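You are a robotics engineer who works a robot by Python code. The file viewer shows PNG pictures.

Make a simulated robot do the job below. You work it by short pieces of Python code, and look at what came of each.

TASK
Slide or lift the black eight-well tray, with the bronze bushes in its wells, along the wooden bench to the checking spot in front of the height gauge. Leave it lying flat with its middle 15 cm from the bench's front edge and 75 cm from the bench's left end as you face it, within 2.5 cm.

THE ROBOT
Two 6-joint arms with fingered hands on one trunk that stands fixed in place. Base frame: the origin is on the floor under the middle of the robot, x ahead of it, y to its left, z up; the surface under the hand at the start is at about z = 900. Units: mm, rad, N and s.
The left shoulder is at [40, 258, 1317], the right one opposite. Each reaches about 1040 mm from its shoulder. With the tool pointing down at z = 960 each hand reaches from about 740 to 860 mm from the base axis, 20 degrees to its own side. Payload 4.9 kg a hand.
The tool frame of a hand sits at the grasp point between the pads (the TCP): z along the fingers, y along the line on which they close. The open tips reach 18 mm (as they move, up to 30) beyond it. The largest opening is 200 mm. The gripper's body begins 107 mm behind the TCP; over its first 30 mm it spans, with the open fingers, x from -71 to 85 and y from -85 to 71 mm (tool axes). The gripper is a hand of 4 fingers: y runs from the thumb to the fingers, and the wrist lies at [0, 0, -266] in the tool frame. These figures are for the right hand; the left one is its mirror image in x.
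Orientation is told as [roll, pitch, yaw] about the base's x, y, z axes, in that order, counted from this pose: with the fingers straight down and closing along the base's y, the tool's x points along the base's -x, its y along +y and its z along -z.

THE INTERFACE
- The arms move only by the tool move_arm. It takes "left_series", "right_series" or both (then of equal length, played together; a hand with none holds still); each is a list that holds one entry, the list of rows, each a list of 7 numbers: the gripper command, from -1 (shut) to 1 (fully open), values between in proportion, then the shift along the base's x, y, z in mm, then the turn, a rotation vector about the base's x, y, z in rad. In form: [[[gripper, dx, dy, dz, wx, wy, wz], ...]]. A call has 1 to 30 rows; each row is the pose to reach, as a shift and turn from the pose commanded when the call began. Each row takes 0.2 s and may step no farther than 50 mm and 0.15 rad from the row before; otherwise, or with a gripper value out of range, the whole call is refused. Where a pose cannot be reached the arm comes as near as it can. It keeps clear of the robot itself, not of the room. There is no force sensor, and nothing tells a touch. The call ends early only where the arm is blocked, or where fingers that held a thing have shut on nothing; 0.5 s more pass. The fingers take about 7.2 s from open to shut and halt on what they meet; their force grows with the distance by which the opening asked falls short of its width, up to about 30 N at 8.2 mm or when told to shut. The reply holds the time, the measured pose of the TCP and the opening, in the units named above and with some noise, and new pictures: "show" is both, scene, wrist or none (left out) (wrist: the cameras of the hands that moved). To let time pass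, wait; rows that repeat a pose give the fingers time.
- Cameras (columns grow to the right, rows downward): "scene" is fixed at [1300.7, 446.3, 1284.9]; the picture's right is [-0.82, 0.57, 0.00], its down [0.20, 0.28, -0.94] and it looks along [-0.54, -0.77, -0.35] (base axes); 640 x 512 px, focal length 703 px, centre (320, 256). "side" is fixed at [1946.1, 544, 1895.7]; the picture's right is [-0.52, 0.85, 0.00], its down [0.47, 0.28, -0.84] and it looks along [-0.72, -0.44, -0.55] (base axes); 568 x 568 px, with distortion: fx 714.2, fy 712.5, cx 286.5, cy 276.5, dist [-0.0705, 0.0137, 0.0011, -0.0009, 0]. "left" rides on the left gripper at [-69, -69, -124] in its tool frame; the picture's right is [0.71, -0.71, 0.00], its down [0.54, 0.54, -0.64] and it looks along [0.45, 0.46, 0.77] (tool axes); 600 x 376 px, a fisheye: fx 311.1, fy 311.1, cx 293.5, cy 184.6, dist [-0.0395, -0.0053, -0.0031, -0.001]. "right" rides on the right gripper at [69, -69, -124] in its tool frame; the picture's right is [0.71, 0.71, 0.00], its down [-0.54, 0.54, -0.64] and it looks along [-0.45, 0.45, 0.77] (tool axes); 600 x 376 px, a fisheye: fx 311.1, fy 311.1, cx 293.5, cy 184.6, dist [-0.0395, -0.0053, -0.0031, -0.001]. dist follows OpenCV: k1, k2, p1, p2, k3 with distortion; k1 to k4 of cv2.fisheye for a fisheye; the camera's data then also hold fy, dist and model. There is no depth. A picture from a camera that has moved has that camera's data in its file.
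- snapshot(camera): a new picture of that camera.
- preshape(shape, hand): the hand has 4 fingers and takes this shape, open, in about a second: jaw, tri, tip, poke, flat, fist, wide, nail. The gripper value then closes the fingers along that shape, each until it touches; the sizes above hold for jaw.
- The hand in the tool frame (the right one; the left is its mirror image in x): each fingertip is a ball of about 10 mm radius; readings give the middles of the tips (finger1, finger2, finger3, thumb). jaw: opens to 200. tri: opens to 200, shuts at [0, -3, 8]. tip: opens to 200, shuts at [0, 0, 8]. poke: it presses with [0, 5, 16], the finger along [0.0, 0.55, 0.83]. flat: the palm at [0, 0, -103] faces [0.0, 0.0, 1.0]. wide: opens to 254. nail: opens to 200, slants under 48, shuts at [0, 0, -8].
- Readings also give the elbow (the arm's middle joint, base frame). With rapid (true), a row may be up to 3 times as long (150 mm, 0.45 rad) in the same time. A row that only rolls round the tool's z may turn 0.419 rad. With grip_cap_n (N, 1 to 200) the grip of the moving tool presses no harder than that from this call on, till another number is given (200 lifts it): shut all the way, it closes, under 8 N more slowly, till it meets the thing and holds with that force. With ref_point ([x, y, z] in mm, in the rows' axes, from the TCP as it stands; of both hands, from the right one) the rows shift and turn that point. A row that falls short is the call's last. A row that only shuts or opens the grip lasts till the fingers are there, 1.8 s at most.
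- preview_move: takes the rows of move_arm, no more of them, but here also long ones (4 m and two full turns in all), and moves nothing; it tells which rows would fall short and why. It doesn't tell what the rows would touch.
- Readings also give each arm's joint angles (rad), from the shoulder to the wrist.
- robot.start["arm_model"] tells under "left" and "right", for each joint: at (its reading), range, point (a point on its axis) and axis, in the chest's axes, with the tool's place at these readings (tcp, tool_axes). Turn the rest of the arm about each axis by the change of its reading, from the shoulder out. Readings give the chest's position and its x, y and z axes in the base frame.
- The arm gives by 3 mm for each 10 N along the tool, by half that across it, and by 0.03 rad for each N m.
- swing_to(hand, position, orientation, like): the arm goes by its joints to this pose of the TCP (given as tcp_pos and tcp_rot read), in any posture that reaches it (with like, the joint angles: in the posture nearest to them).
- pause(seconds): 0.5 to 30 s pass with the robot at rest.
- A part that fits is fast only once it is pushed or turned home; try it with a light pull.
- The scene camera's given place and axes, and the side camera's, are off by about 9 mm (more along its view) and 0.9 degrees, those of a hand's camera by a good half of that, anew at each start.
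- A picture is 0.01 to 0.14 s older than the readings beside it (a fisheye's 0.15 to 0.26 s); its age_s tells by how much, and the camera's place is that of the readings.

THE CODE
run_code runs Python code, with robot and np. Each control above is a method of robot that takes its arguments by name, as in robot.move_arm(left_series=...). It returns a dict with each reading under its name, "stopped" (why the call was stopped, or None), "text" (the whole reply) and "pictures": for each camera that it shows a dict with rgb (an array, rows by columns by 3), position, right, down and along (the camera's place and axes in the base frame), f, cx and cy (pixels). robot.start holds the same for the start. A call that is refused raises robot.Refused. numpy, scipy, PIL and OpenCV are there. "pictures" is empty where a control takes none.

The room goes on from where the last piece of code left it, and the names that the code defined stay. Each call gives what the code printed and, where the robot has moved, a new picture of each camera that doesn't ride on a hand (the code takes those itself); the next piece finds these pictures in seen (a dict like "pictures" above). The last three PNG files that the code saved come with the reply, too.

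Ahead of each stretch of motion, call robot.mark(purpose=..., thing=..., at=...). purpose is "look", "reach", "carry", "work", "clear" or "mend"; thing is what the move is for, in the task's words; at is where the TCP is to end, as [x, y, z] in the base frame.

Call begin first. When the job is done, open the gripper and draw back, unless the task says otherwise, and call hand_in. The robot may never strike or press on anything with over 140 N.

Request:
begin()

```text
The code runs in /workdir/runs/start0.
t: 0.0
left_tcp_pos: [736.1, -36.1, 1185.1]
left_tcp_rot: [-0.001, 0.001, -0.365]
left_grip_width: 199.8
left_shape: jaw
left_fingertips: [[-109.3, 0.1, 7.7], [-0.5, 109.8, 8.5], [110.7, -1.0, 7.9], [0.1, -110.8, 7.8]]
left_joint angles: [1.527, -0.403, 0.0, 0.419, 2.103, 2.545, -2.562]
left_elbow: [384.1, 109.4, 1334.8]
right_tcp_pos: [486.1, -554.9, 1111.4]
right_tcp_rot: [0.001, 0.0, -0.368]
right_grip_width: 199.8
right_shape: jaw
right_fingertips: [[109.3, -0.4, 8.0], [-0.2, 109.3, 8.3], [-108.8, 0.5, 8.5], [-0.2, -110.4, 8.0]]
right_joint angles: [-0.175, 2.005, 0.0, 1.772, -1.641, 1.569, 1.663]
right_elbow: [100.6, -596.2, 1467.9]
chest position: [-0.2, 0.5, 1317.3]
chest axes: [[1.0, 0.0, 0.0], [0.0, 1.0, 0.0], [0.0, 0.0, 1.0]]
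at 0 s; pictures: scene, side
```

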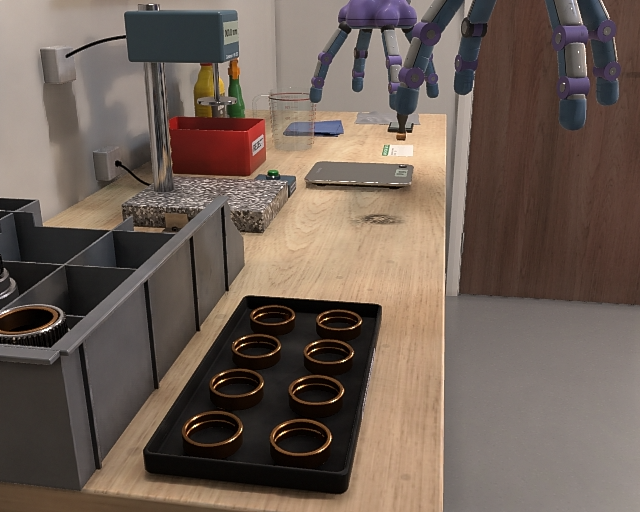

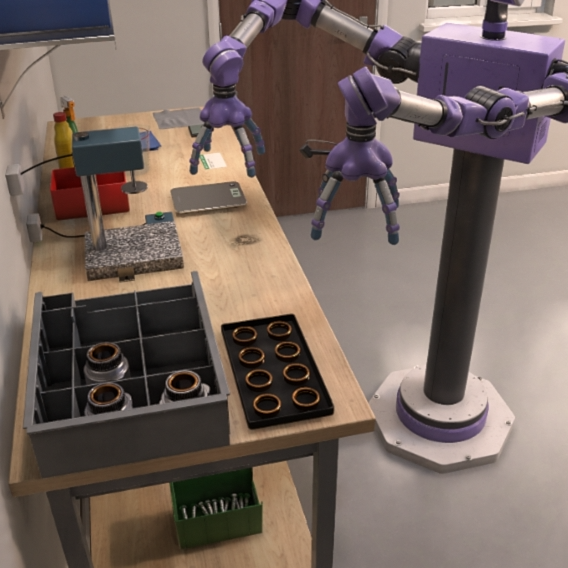

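```python
import cv2, json
from PIL import Image
print(robot.start.keys())
for k,v in robot.start['pictures'].items():
    print(k,{a:(b if a!='rgb' else b.shape) for a,b in v.items()})
print(robot.start['arm_model'])
P0={}
for c in ['scene','side','left','right']:
    r=robot.snapshot(camera=c)
    P0[c]=r['pictures'][c]
    print(c,{a:(b if a!='rgb' else b.shape) for a,b in P0[c].items()})
def save(p,name,s=2,box=None):
    im=Image.fromarray(np.asarray(p['rgb'] if isinstance(p,dict) else p).astype(np.uint8))
    if box: im=im.crop(box)
    im=im.resize((int(im.width*s),int(im.height*s)),Image.BICUBIC); im.save(name)
save(P0['left'],'l.png');save(P0['right'],'r.png');save(P0['side'],'side.png')
```

```text
dict_keys(['stopped', 'text', 't', 'left_tcp_pos', 'left_tcp_rot', 'left_grip_width', 'left_shape', 'left_fingertips', 'left_joint angles', 'left_elbow', 'right_tcp_pos', 'right_tcp_rot', 'right_grip_width', 'right_shape', 'right_fingertips', 'right_joint angles', 'right_elbow', 'chest position', 'chest axes', 'pictures', 'arm_model'])
scene {'position': array([1300.7,  446.3, 1284.9]), 'right': array([-0.8188,  0.5741,  0.    ]), 'down': array([ 0.1985,  0.2831, -0.9383]), 'along': array([-0.5387, -0.7683, -0.3458]), 'f': 703.4, 'cx': 320.0, 'cy': 256.0, 'age_s': 0.031, 'rgb': (512, 640, 3)}
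right {'position': array([ 397.4, -593.4, 1235.6]), 'right': array([-4.059e-01,  9.140e-01,  5.000e-04]), 'down': array([0.6997, 0.3104, 0.6435]), 'along': array([ 0.5878,  0.2615, -0.7655]), 'f': 311.1, 'cx': 293.5, 'cy': 184.6, 'fy': 311.1, 'dist': array([-0.0395, -0.0053, -0.0031, -0.001 ]), 'model': 'fisheye', 'age_s': 0.243, 'rgb': (376, 600, 3)}
left {'position': array([ 775.3, -125.1, 1310.6]), 'right': array([-0.9139, -0.406 ,  0.0016]), 'down': array([-0.3101,  0.7006,  0.6426]), 'along': array([-0.262 ,  0.5868, -0.7662]), 'f': 311.1, 'cx': 293.5, 'cy': 184.6, 'fy': 311.1, 'dist': array([-0.0395, -0.0053, -0.0031, -0.001 ]), 'model': 'fisheye', 'age_s': 0.184, 'rgb': (376, 600, 3)}
side {'position': array([1946.1,  544. , 1895.7]), 'right': array([-0.5207,  0.8538,  0.    ]), 'down': array([ 0.4657,  0.284 , -0.8381]), 'along': array([-0.7156, -0.4364, -0.5455]), 'f': 714.2, 'cx': 286.5, 'cy': 276.5, 'fy': 712.5, 'dist': array([-0.0705,  0.0137,  0.0011, -0.0009,  0.    ]), 'model': 'radial', 'age_s': 0.047, 'rgb': (568, 568, 3)}
{'left': {'at': [1.52751, -0.40282, 0.0, 0.41905, 2.10365, 2.54504, -2.56214], 'range': [[-1.15192, 2.96706], [-0.40143, 2.56563], [0.0, 0.0], [0.03491, 2.51327], [-2.86234, 2.86234], [-2.86234, 2.86234], [-3.00197, 3.00197]], 'point': [[40.0, 181.6, 0.0], [40.0, 258.1, 0.0], [142.9, 214.2, -4.4], [384.4, 111.8, 17.9], [504.5, 61.0, 34.6], [736.4, -35.9, 134.8], [736.4, -35.9, 79.8]], 'axis': [[0.0, -1.0, 0.0], [0.0432, 0.0, 0.9991], [0.0, 0.0, 0.0], [-0.3916, -0.92, 0.0169], [-0.8572, 0.3581, -0.3702], [-0.5059, 0.7028, 0.5001], [0.0, 0.0, 1.0]], 'slides': [False, False, False, False, False, False, False], 'tcp': [736.4, -35.9, -131.0], 'tool_axes': [[-0.9333, 0.3592, 0.0], [0.3592, 0.9333, 0.0], [0.0, 0.0, -1.0]]}, 'right': {'at': [-0.17401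, 2.00469, 0.0, 1.77099, -1.63974, 1.56835, 1.66312], 'range': [[-1.15192, 2.96706], [-0.40143, 2.56563], [0.0, 0.0], [0.03491, 2.51327], [-2.86234, 2.86234], [-2.86234, 2.86234], [-3.00197, 3.00197]], 'point': [[40.0, -181.7, 0.0], [40.0, -258.1, 0.0], [48.2, -359.7, 46.3], [99.4, -596.7, 148.8], [229.2, -602.9, 128.9], [486.4, -554.1, 60.7], [486.4, -554.1, 5.7]], 'axis': [[0.0, -1.0, 0.0], [-0.9849, 0.0, 0.1732], [0.0, 0.0, 0.0], [0.1571, 0.4204, 0.8936], [0.9508, 0.1804, -0.252], [0.2354, 0.8333, -0.5002], [0.0, 0.0, -1.0]], 'slides': [False, False, False, False, False, False, False], 'tcp': [486.4, -554.1, -205.0], 'tool_axes': [[-0.9332, 0.3593, 0.0], [0.3593, 0.9332, 0.0], [0.0, 0.0, -1.0]]}}
scene {'position': array([1300.7,  446.3, 1284.9]), 'right': array([-0.8188,  0.5741,  0.    ]), 'down': array([ 0.1985,  0.2831, -0.9383]), 'along': array([-0.5387, -0.7683, -0.3458]), 'f': 703.4, 'cx': 320.0, 'cy': 256.0, 'age_s': 0.031, 'rgb': (512, 640, 3)}
side {'position': array([1946.1,  544. , 1895.7]), 'right': array([-0.5207,  0.8538,  0.    ]), 'down': array([ 0.4657,  0.284 , -0.8381]), 'along': array([-0.7156, -0.4364, -0.5455]), 'f': 714.2, 'cx': 286.5, 'cy': 276.5, 'fy': 712.5, 'dist': array([-0.0705,  0.0137,  0.0011, -0.0009,  0.    ]), 'model': 'radial', 'age_s': 0.047, 'rgb': (568, 568, 3)}
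left {'position': array([ 775.3, -125.1, 1310.6]), 'right': array([-0.9139, -0.406 ,  0.0016]), 'down': array([-0.3101,  0.7006,  0.6426]), 'along': array([-0.262 ,  0.5868, -0.7662]), 'f': 311.1, 'cx': 293.5, 'cy': 184.6, 'fy': 311.1, 'dist': array([-0.0395, -0.0053, -0.0031, -0.001 ]), 'model': 'fisheye', 'age_s': 0.184, 'rgb': (376, 600, 3)}
right {'position': array([ 397.4, -593.4, 1235.6]), 'right': array([-4.059e-01,  9.140e-01,  5.000e-04]), 'down': array([0.6997, 0.3104, 0.6435]), 'along': array([ 0.5878,  0.2615, -0.7655]), 'f': 311.1, 'cx': 293.5, 'cy': 184.6, 'fy': 311.1, 'dist': array([-0.0395, -0.0053, -0.0031, -0.001 ]), 'model': 'fisheye', 'age_s': 0.243, 'rgb': (376, 600, 3)}
at 0 s; pictures: l.png, r.png, side.png
```

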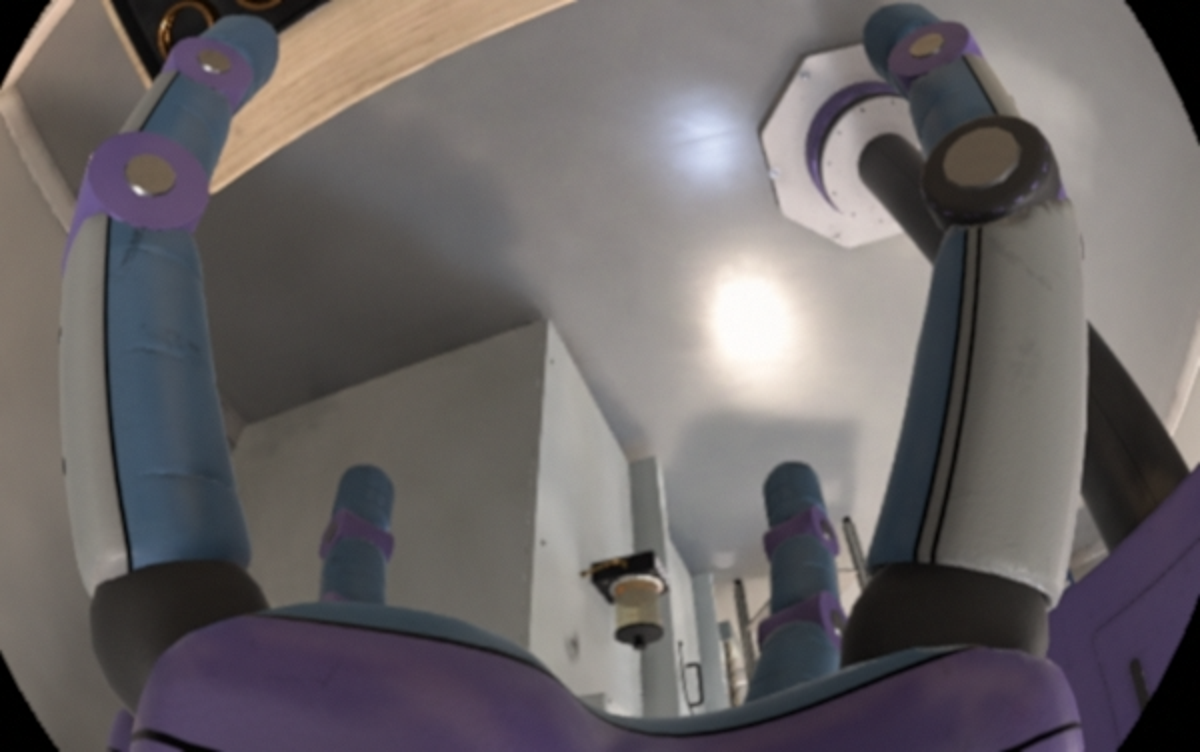

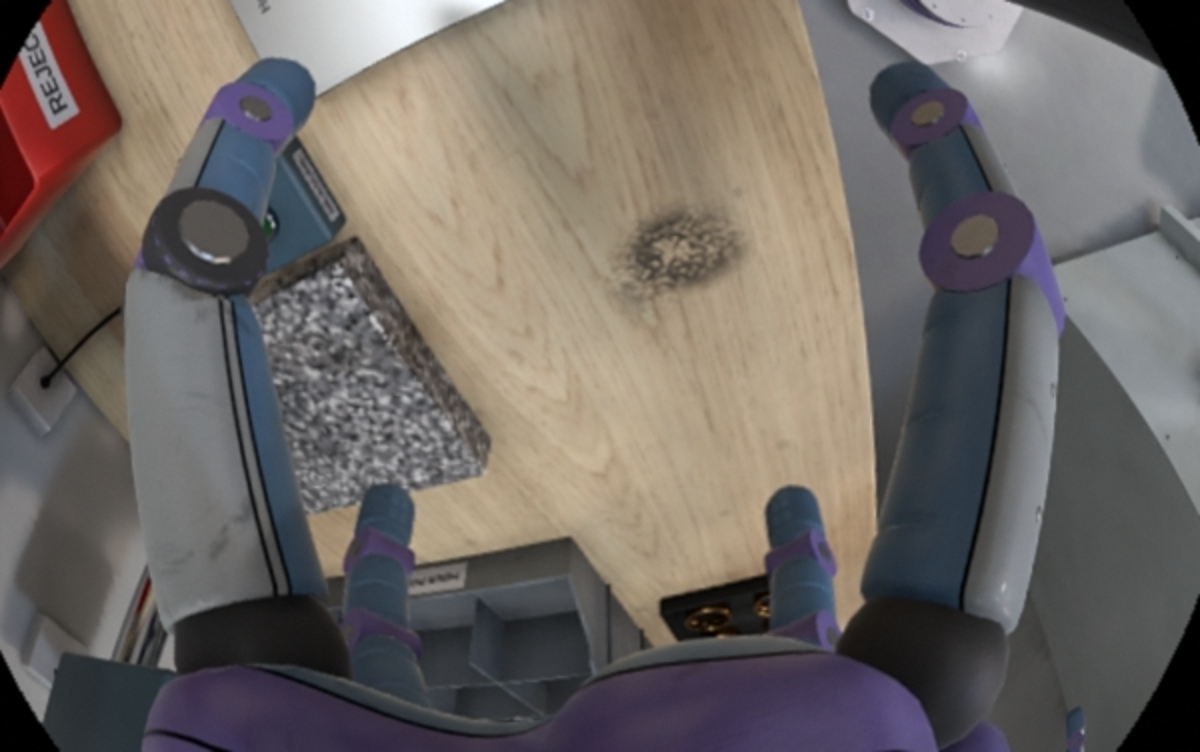

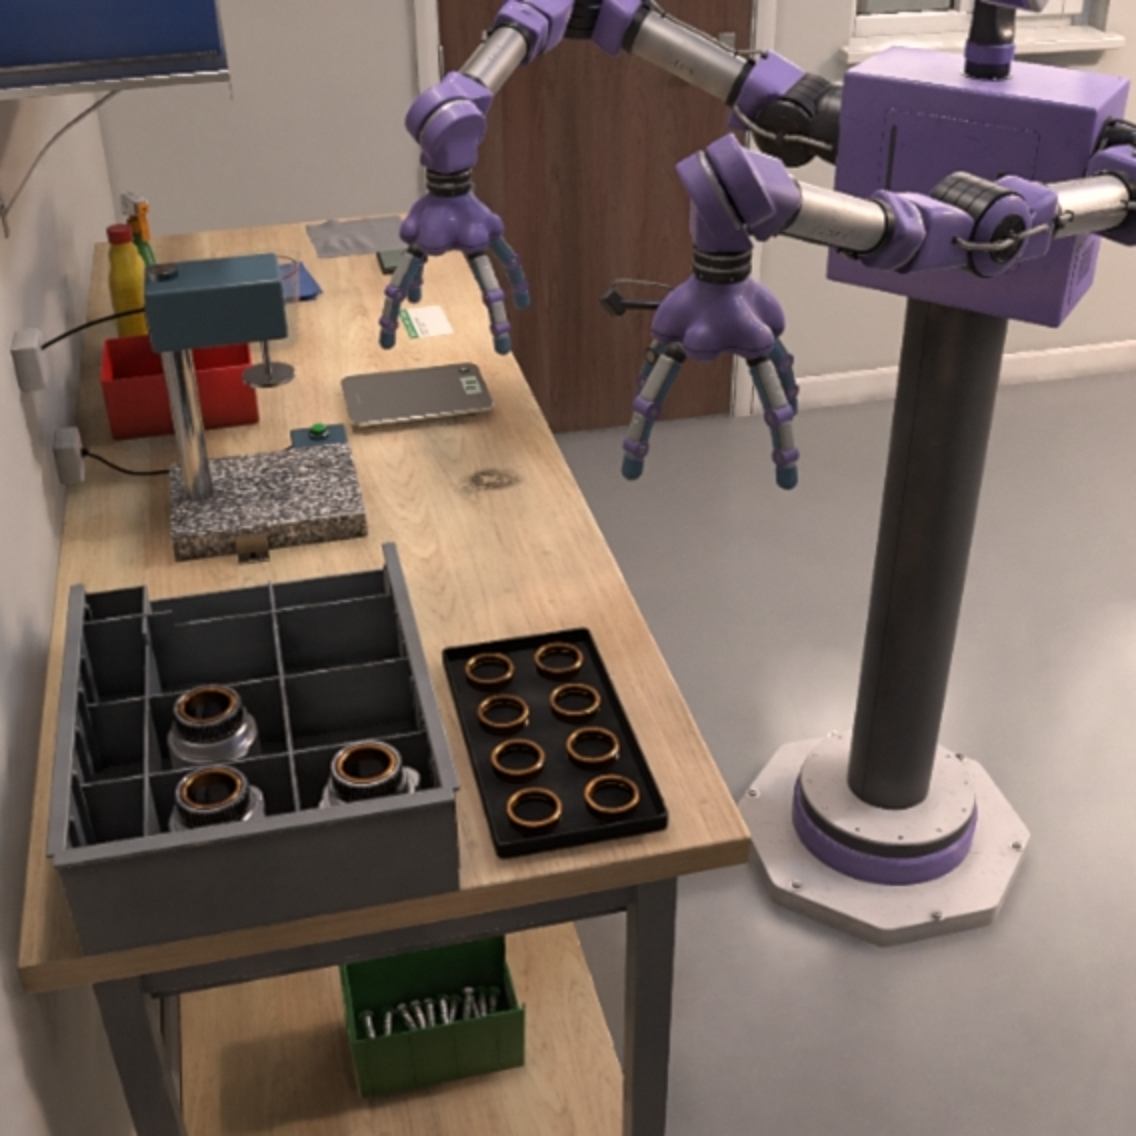

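```python
def Rm(p): 
    R=np.stack([p['right'],p['down'],p['along']],1).astype(float)
    u,s,vt=np.linalg.svd(R); return u@vt
def Km(p): return np.array([[p['f'],0,p['cx']],[0,p.get('fy',p['f']),p['cy']],[0,0,1.]])
def norm_pts(p,uv):
    uv=np.asarray(uv,float).reshape(-1,1,2)
    m=p.get('model')
    if m=='fisheye': n=cv2.fisheye.undistortPoints(uv,Km(p),np.array(p['dist'],float))
    elif m=='radial': n=cv2.undistortPoints(uv,Km(p),np.array(p['dist'],float))
    else: n=cv2.undistortPoints(uv,Km(p),None)
    return n.reshape(-1,2)
def rays(p,uv):
    n=norm_pts(p,uv); d=np.c_[n,np.ones(len(n))]@Rm(p).T
    return d/np.linalg.norm(d,axis=1,keepdims=True)
def onz(p,uv,z):
    d=rays(p,uv); o=np.array(p['position']); return o+d*((z-o[2])/d[:,2])[:,None]
def proj(p,X):
    X=np.asarray(X,float).reshape(-1,3); c=((X-p['position'])@Rm(p)).reshape(-1,1,3)
    m=p.get('model'); z=np.zeros(3)
    if m=='fisheye': uv=cv2.fisheye.projectPoints(c,z,z,Km(p),np.array(p['dist'],float))[0]
    else: uv=cv2.projectPoints(c,z,z,Km(p),np.array(p['dist'],float) if m else None)[0]
    return uv.reshape(-1,2)
def tri(obs):
    A=np.zeros((3,3));b=np.zeros(3)
    for p,uv in obs:
        d=rays(p,uv)[0];M=np.eye(3)-np.outer(d,d);A+=M;b+=M@p['position']
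    X=np.linalg.solve(A,b)
    return X,[np.round(proj(p,X)[0]-uv,1) for p,uv in obs]
def avg(c,n=8):
    ps=[robot.snapshot(camera=c)['pictures'][c] for i in range(n)]
    p=dict(ps[-1]); p['rgb']=np.mean([q['rgb'] for q in ps],0)
    for k in ['position','right','down','along']: p[k]=np.mean([q[k] for q in ps],0)
    return p
from PIL import ImageDraw
def zoom(p,name,box,s=5,gamma=1.0,grid=20,pts=None):
    a=np.asarray(p['rgb'],float); a=255*(a/255)**gamma
    im=Image.fromarray(a.astype(np.uint8)).crop(box); im=im.resize((im.width*s,im.height*s),Image.BICUBIC)
    d=ImageDraw.Draw(im)
    for x in range((box[0]//grid+1)*grid,box[2],grid):
        X=(x-box[0]+.5)*s; d.line([X,0,X,8],fill=(0,255,0)); d.text((X+2,8),str(x),fill=(0,255,0))
        for y in range((box[1]//grid+1)*grid,box[3],grid):
            Y=(y-box[1]+.5)*s; d.ellipse([X-1,Y-1,X+1,Y+1],fill=(0,255,0))
    for y in range((box[1]//grid+1)*grid,box[3],grid):
        Y=(y-box[1]+.5)*s; d.line([0,Y,8,Y],fill=(0,255,0)); d.text((10,Y-5),str(y),fill=(0,255,0))
    if pts is not None:
        for u,v in pts:
            X=(u-box[0]+.5)*s;Y=(v-box[1]+.5)*s; d.ellipse([X-2,Y-2,X+2,Y+2],fill=(255,0,0))
    im.save(name)
A0={c:avg(c) for c in ['scene','side','left','right']}
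zoom(A0['scene'],'a.png',(120,270,460,512),4,0.6)
zoom(A0['side'],'b.png',(200,290,390,460),6,0.6)
np.set_printoptions(precision=1,suppress=True)
print(onz(A0['side'],[(375,419),(10,484),(280,225),(222,324),(293,314),(334,408),(250,424)],900))
print(onz(A0['scene'],[(443,511),(446,115),(0,482),(145,467),(347,492),(381,320)],900))
```

```text
[[ 987.8  162.9  900. ]
 [1477.1 -319.6  900. ]
 [ 417.2 -410.3  900. ]
 [ 890.7 -274.9  900. ]
 [ 771.1 -154.6  900. ]
 [1002.1   79.3  900. ]
 [1126.4  -38.9  900. ]]
[[  958.5   129.1   900. ]
 [ -469.3 -1316.5   900. ]
 [ 1239.8  -111.8   900. ]
 [ 1131.7   -60.7   900. ]
 [ 1007.3    66.8   900. ]
 [  772.5  -172.1   900. ]]
at 0 s; pictures: a.png, b.png
```

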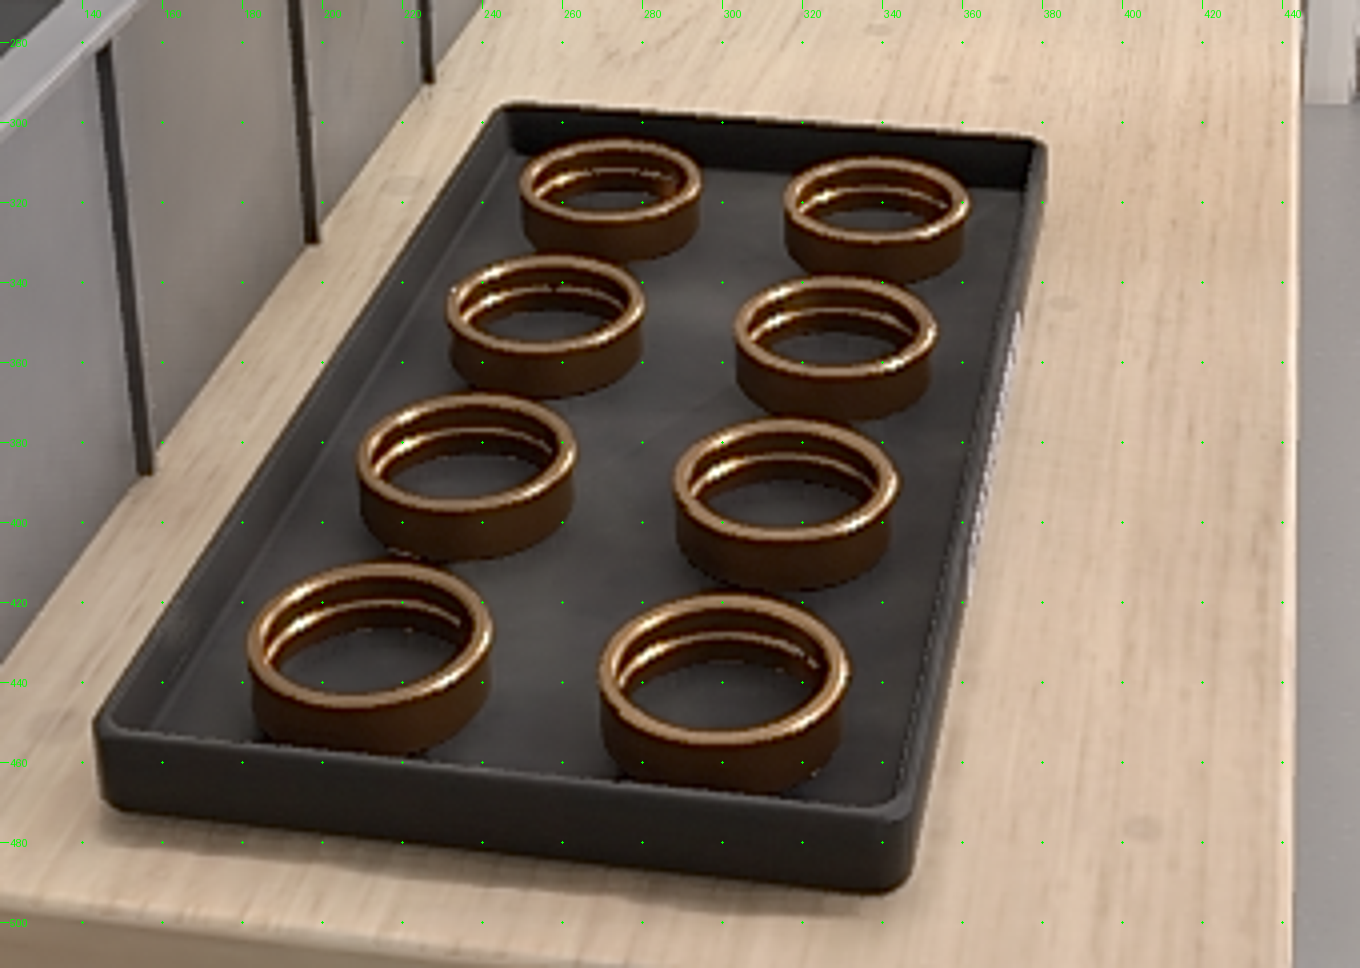

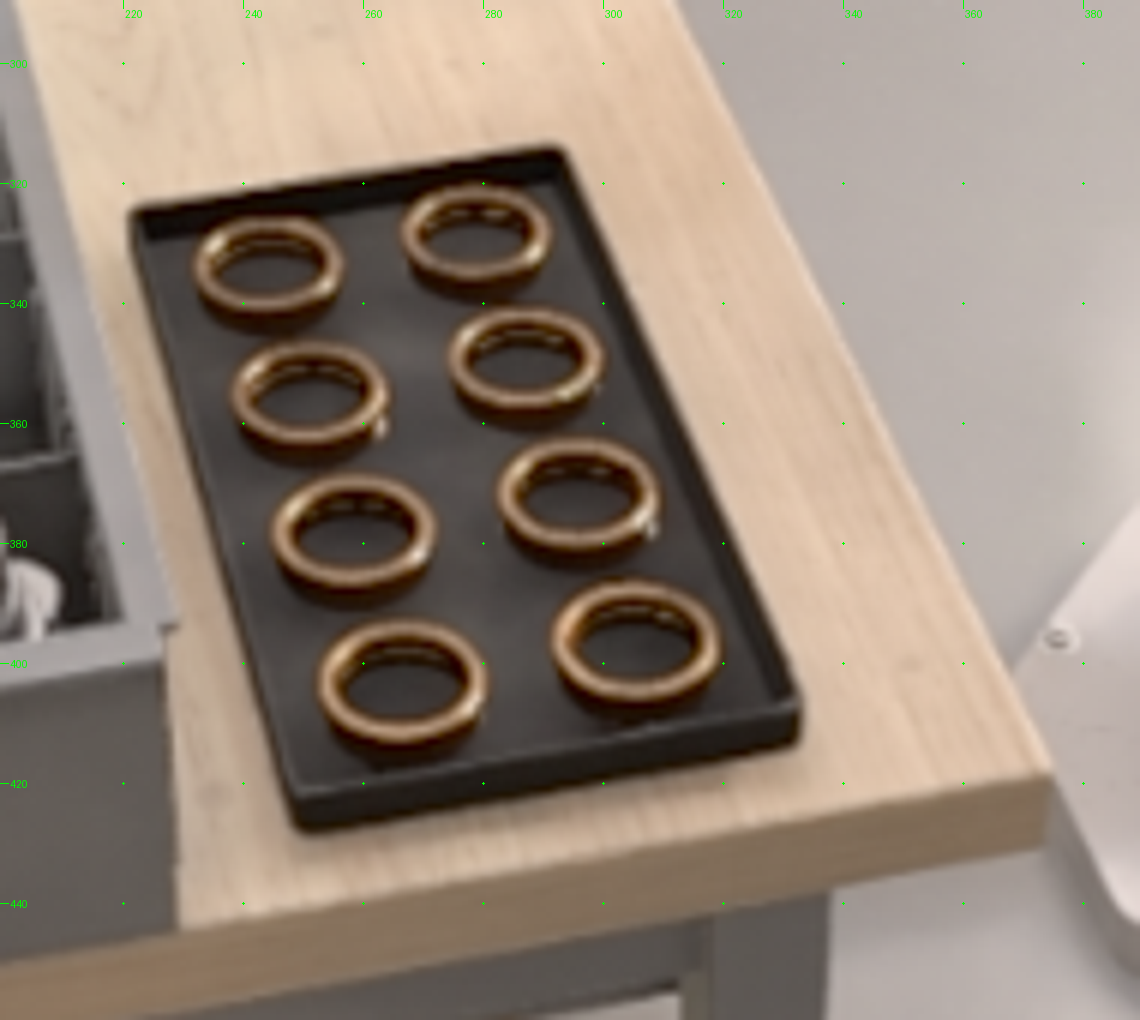

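```python
from scipy.spatial.transform import Rotation as Ro
R0=np.diag([-1.,1,-1])
def toolR(rpy): return Ro.from_euler('xyz',rpy).as_matrix()@R0
def tips(r,h): return np.array(r[h+'_tcp_pos'])+np.array(r[h+'_fingertips'])@toolR(r[h+'_tcp_rot']).T
S=robot.start
TL=tips(S,'left');TR=tips(S,'right');print(TL,TR)
T=np.r_[TL,TR]
for c in ['scene','side']: print(proj(A0[c],T))
zoom(A0['scene'],'a.png',(280,0,640,250),4,0.7,pts=proj(A0['scene'],T))
zoom(A0['side'],'b.png',(130,100,420,290),5,0.7,pts=proj(A0['side'],T))
zoom(A0['scene'],'c.png',(0,120,330,330),4,0.7)
```

```text
[[ 838.2  -75.  1177.3]
 [ 775.7   66.3 1176.5]
 [ 632.3    2.5 1177.3]
 [ 696.4 -139.6 1177.4]] [[ 384.  -515.9 1103.4]
 [ 525.6 -453.  1103.2]
 [ 587.8 -593.6 1102.9]
 [ 446.6 -658.  1103.3]]
[[401.3 114.2]
 [563.2 129.5]
 [598.7 106. ]
 [457.1  95.9]
 [427.6 101.8]
 [391.1 113.1]
 [312.5 106.3]
 [353.5  96.1]]
[[310.2 232.6]
 [386.4 238. ]
 [387.2 202.4]
 [316.7 198.3]
 [254.1 147.8]
 [244.3 170.7]
 [187.6 167.7]
 [200.4 145.2]]
at 0 s; pictures: a.png, b.png, c.png
```

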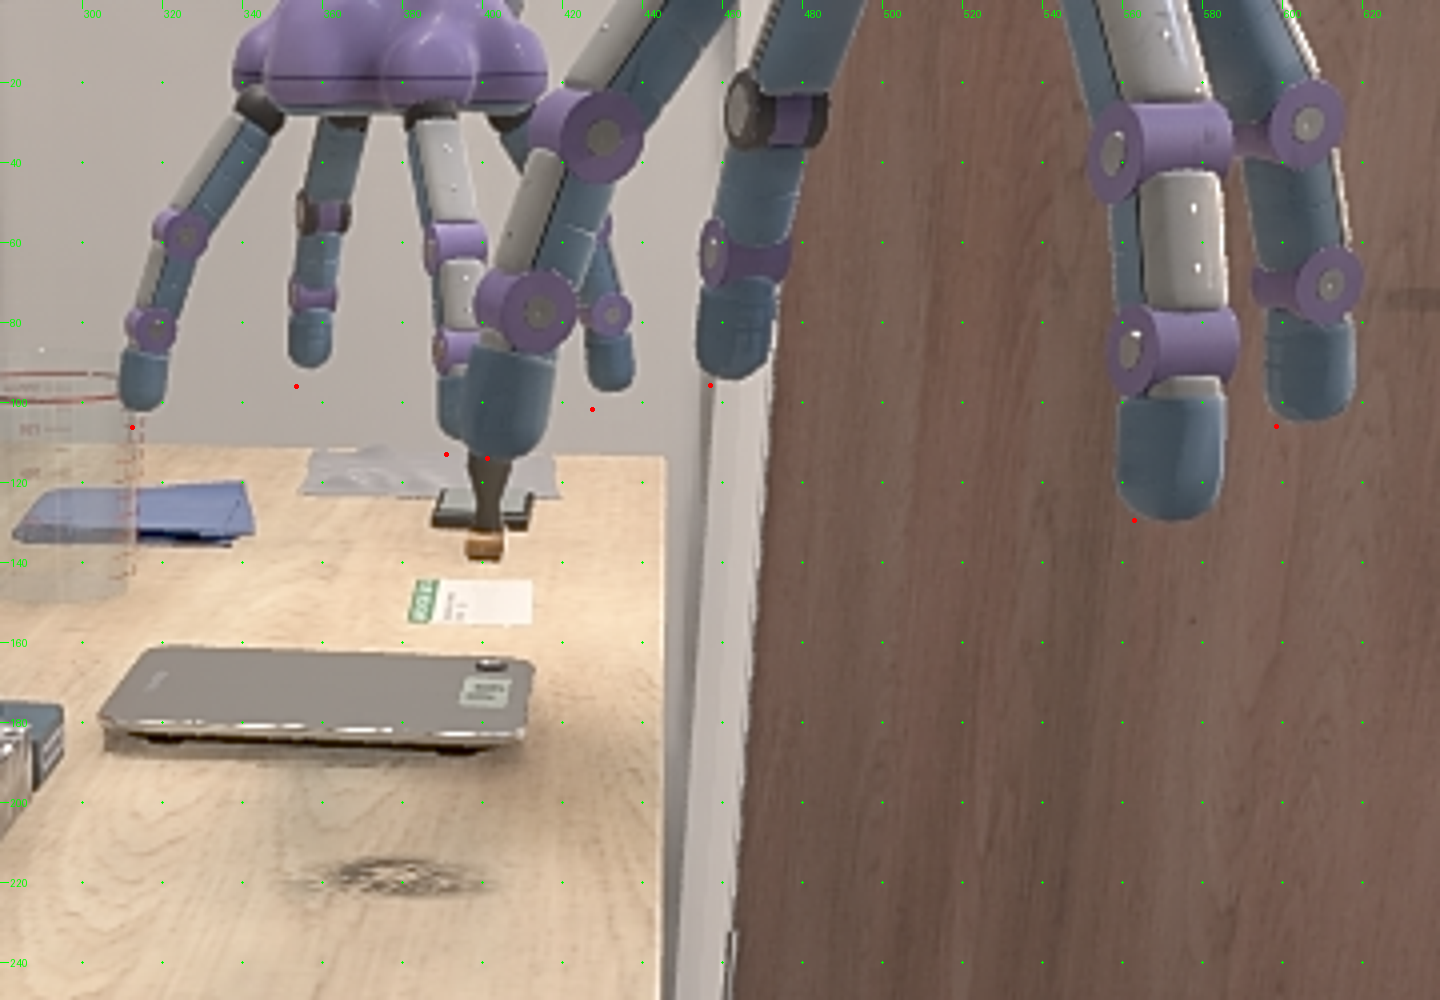

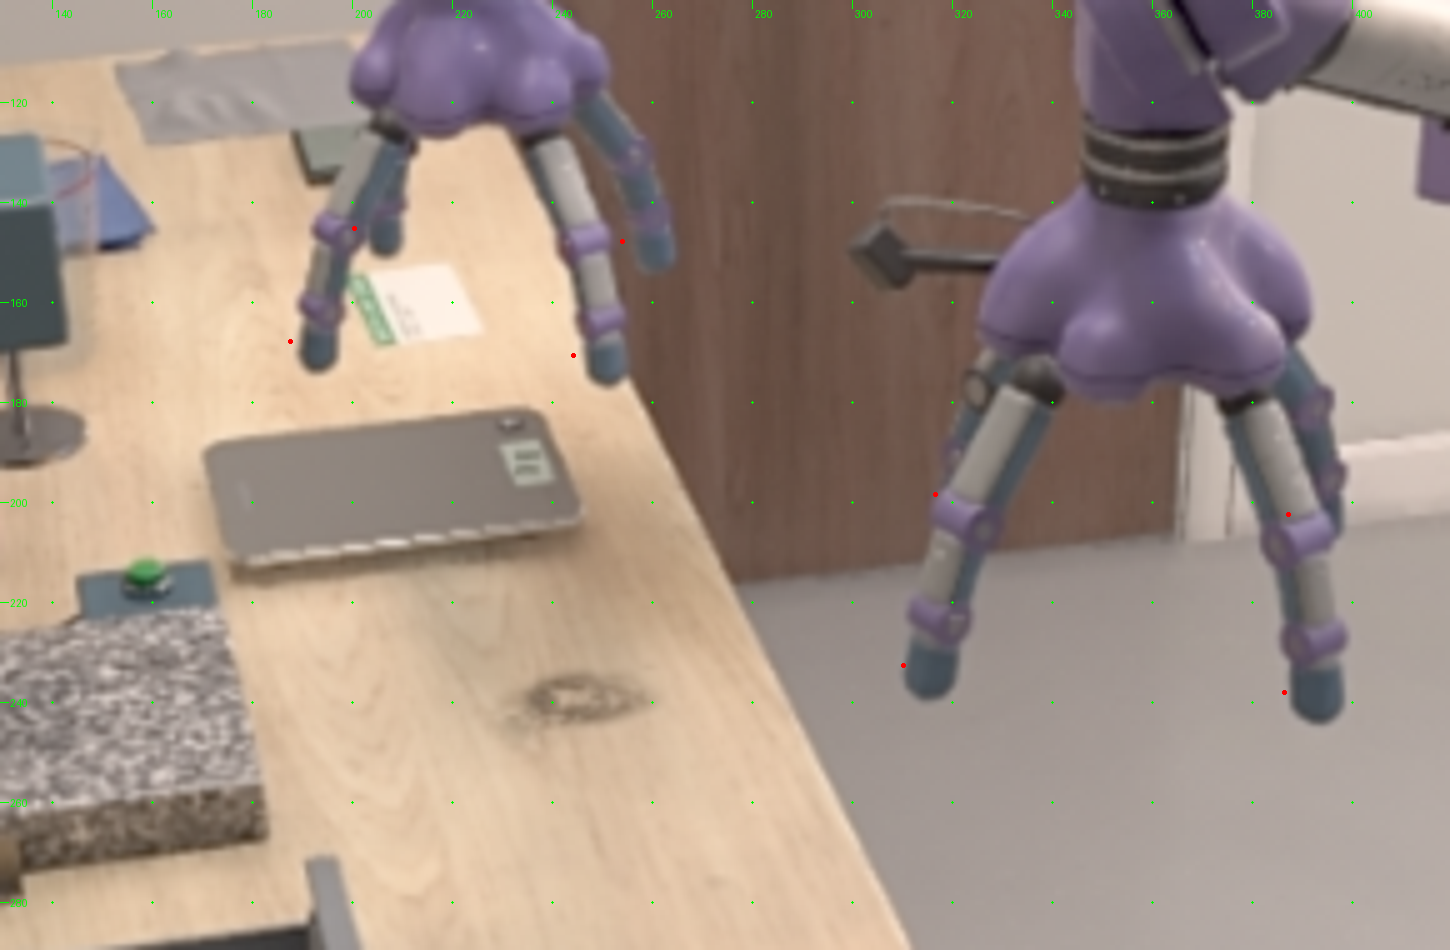

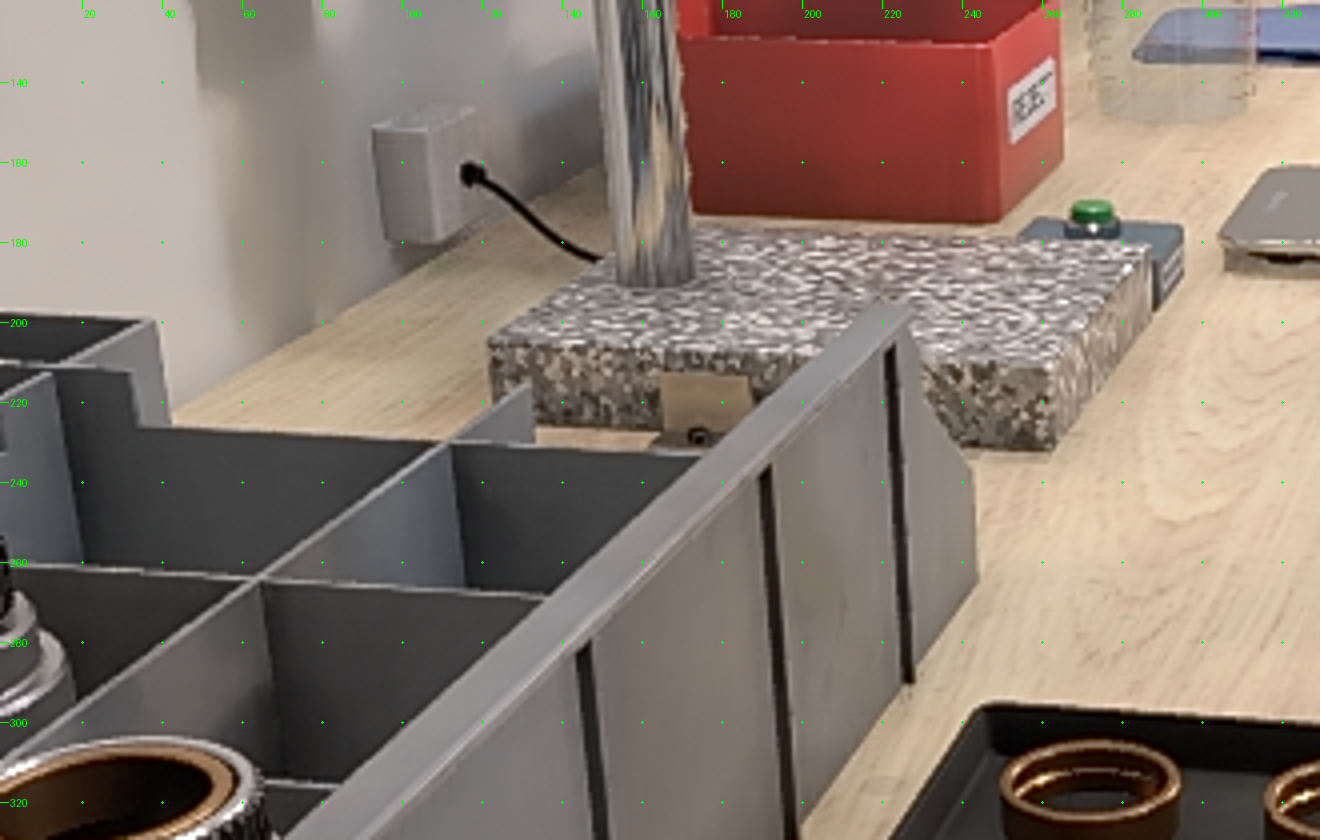

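```python
zoom(A0['right'],'d.png',(100,0,480,340),4,0.7,pts=proj(A0['right'],TR))
zoom(A0['left'],'e.png',(0,0,320,130),5,0.7,pts=proj(A0['left'],TL))
zoom(A0['side'],'f.png',(0,200,260,510),4,0.7)
```

```text
at 0 s; pictures: d.png, e.png, f.png
```

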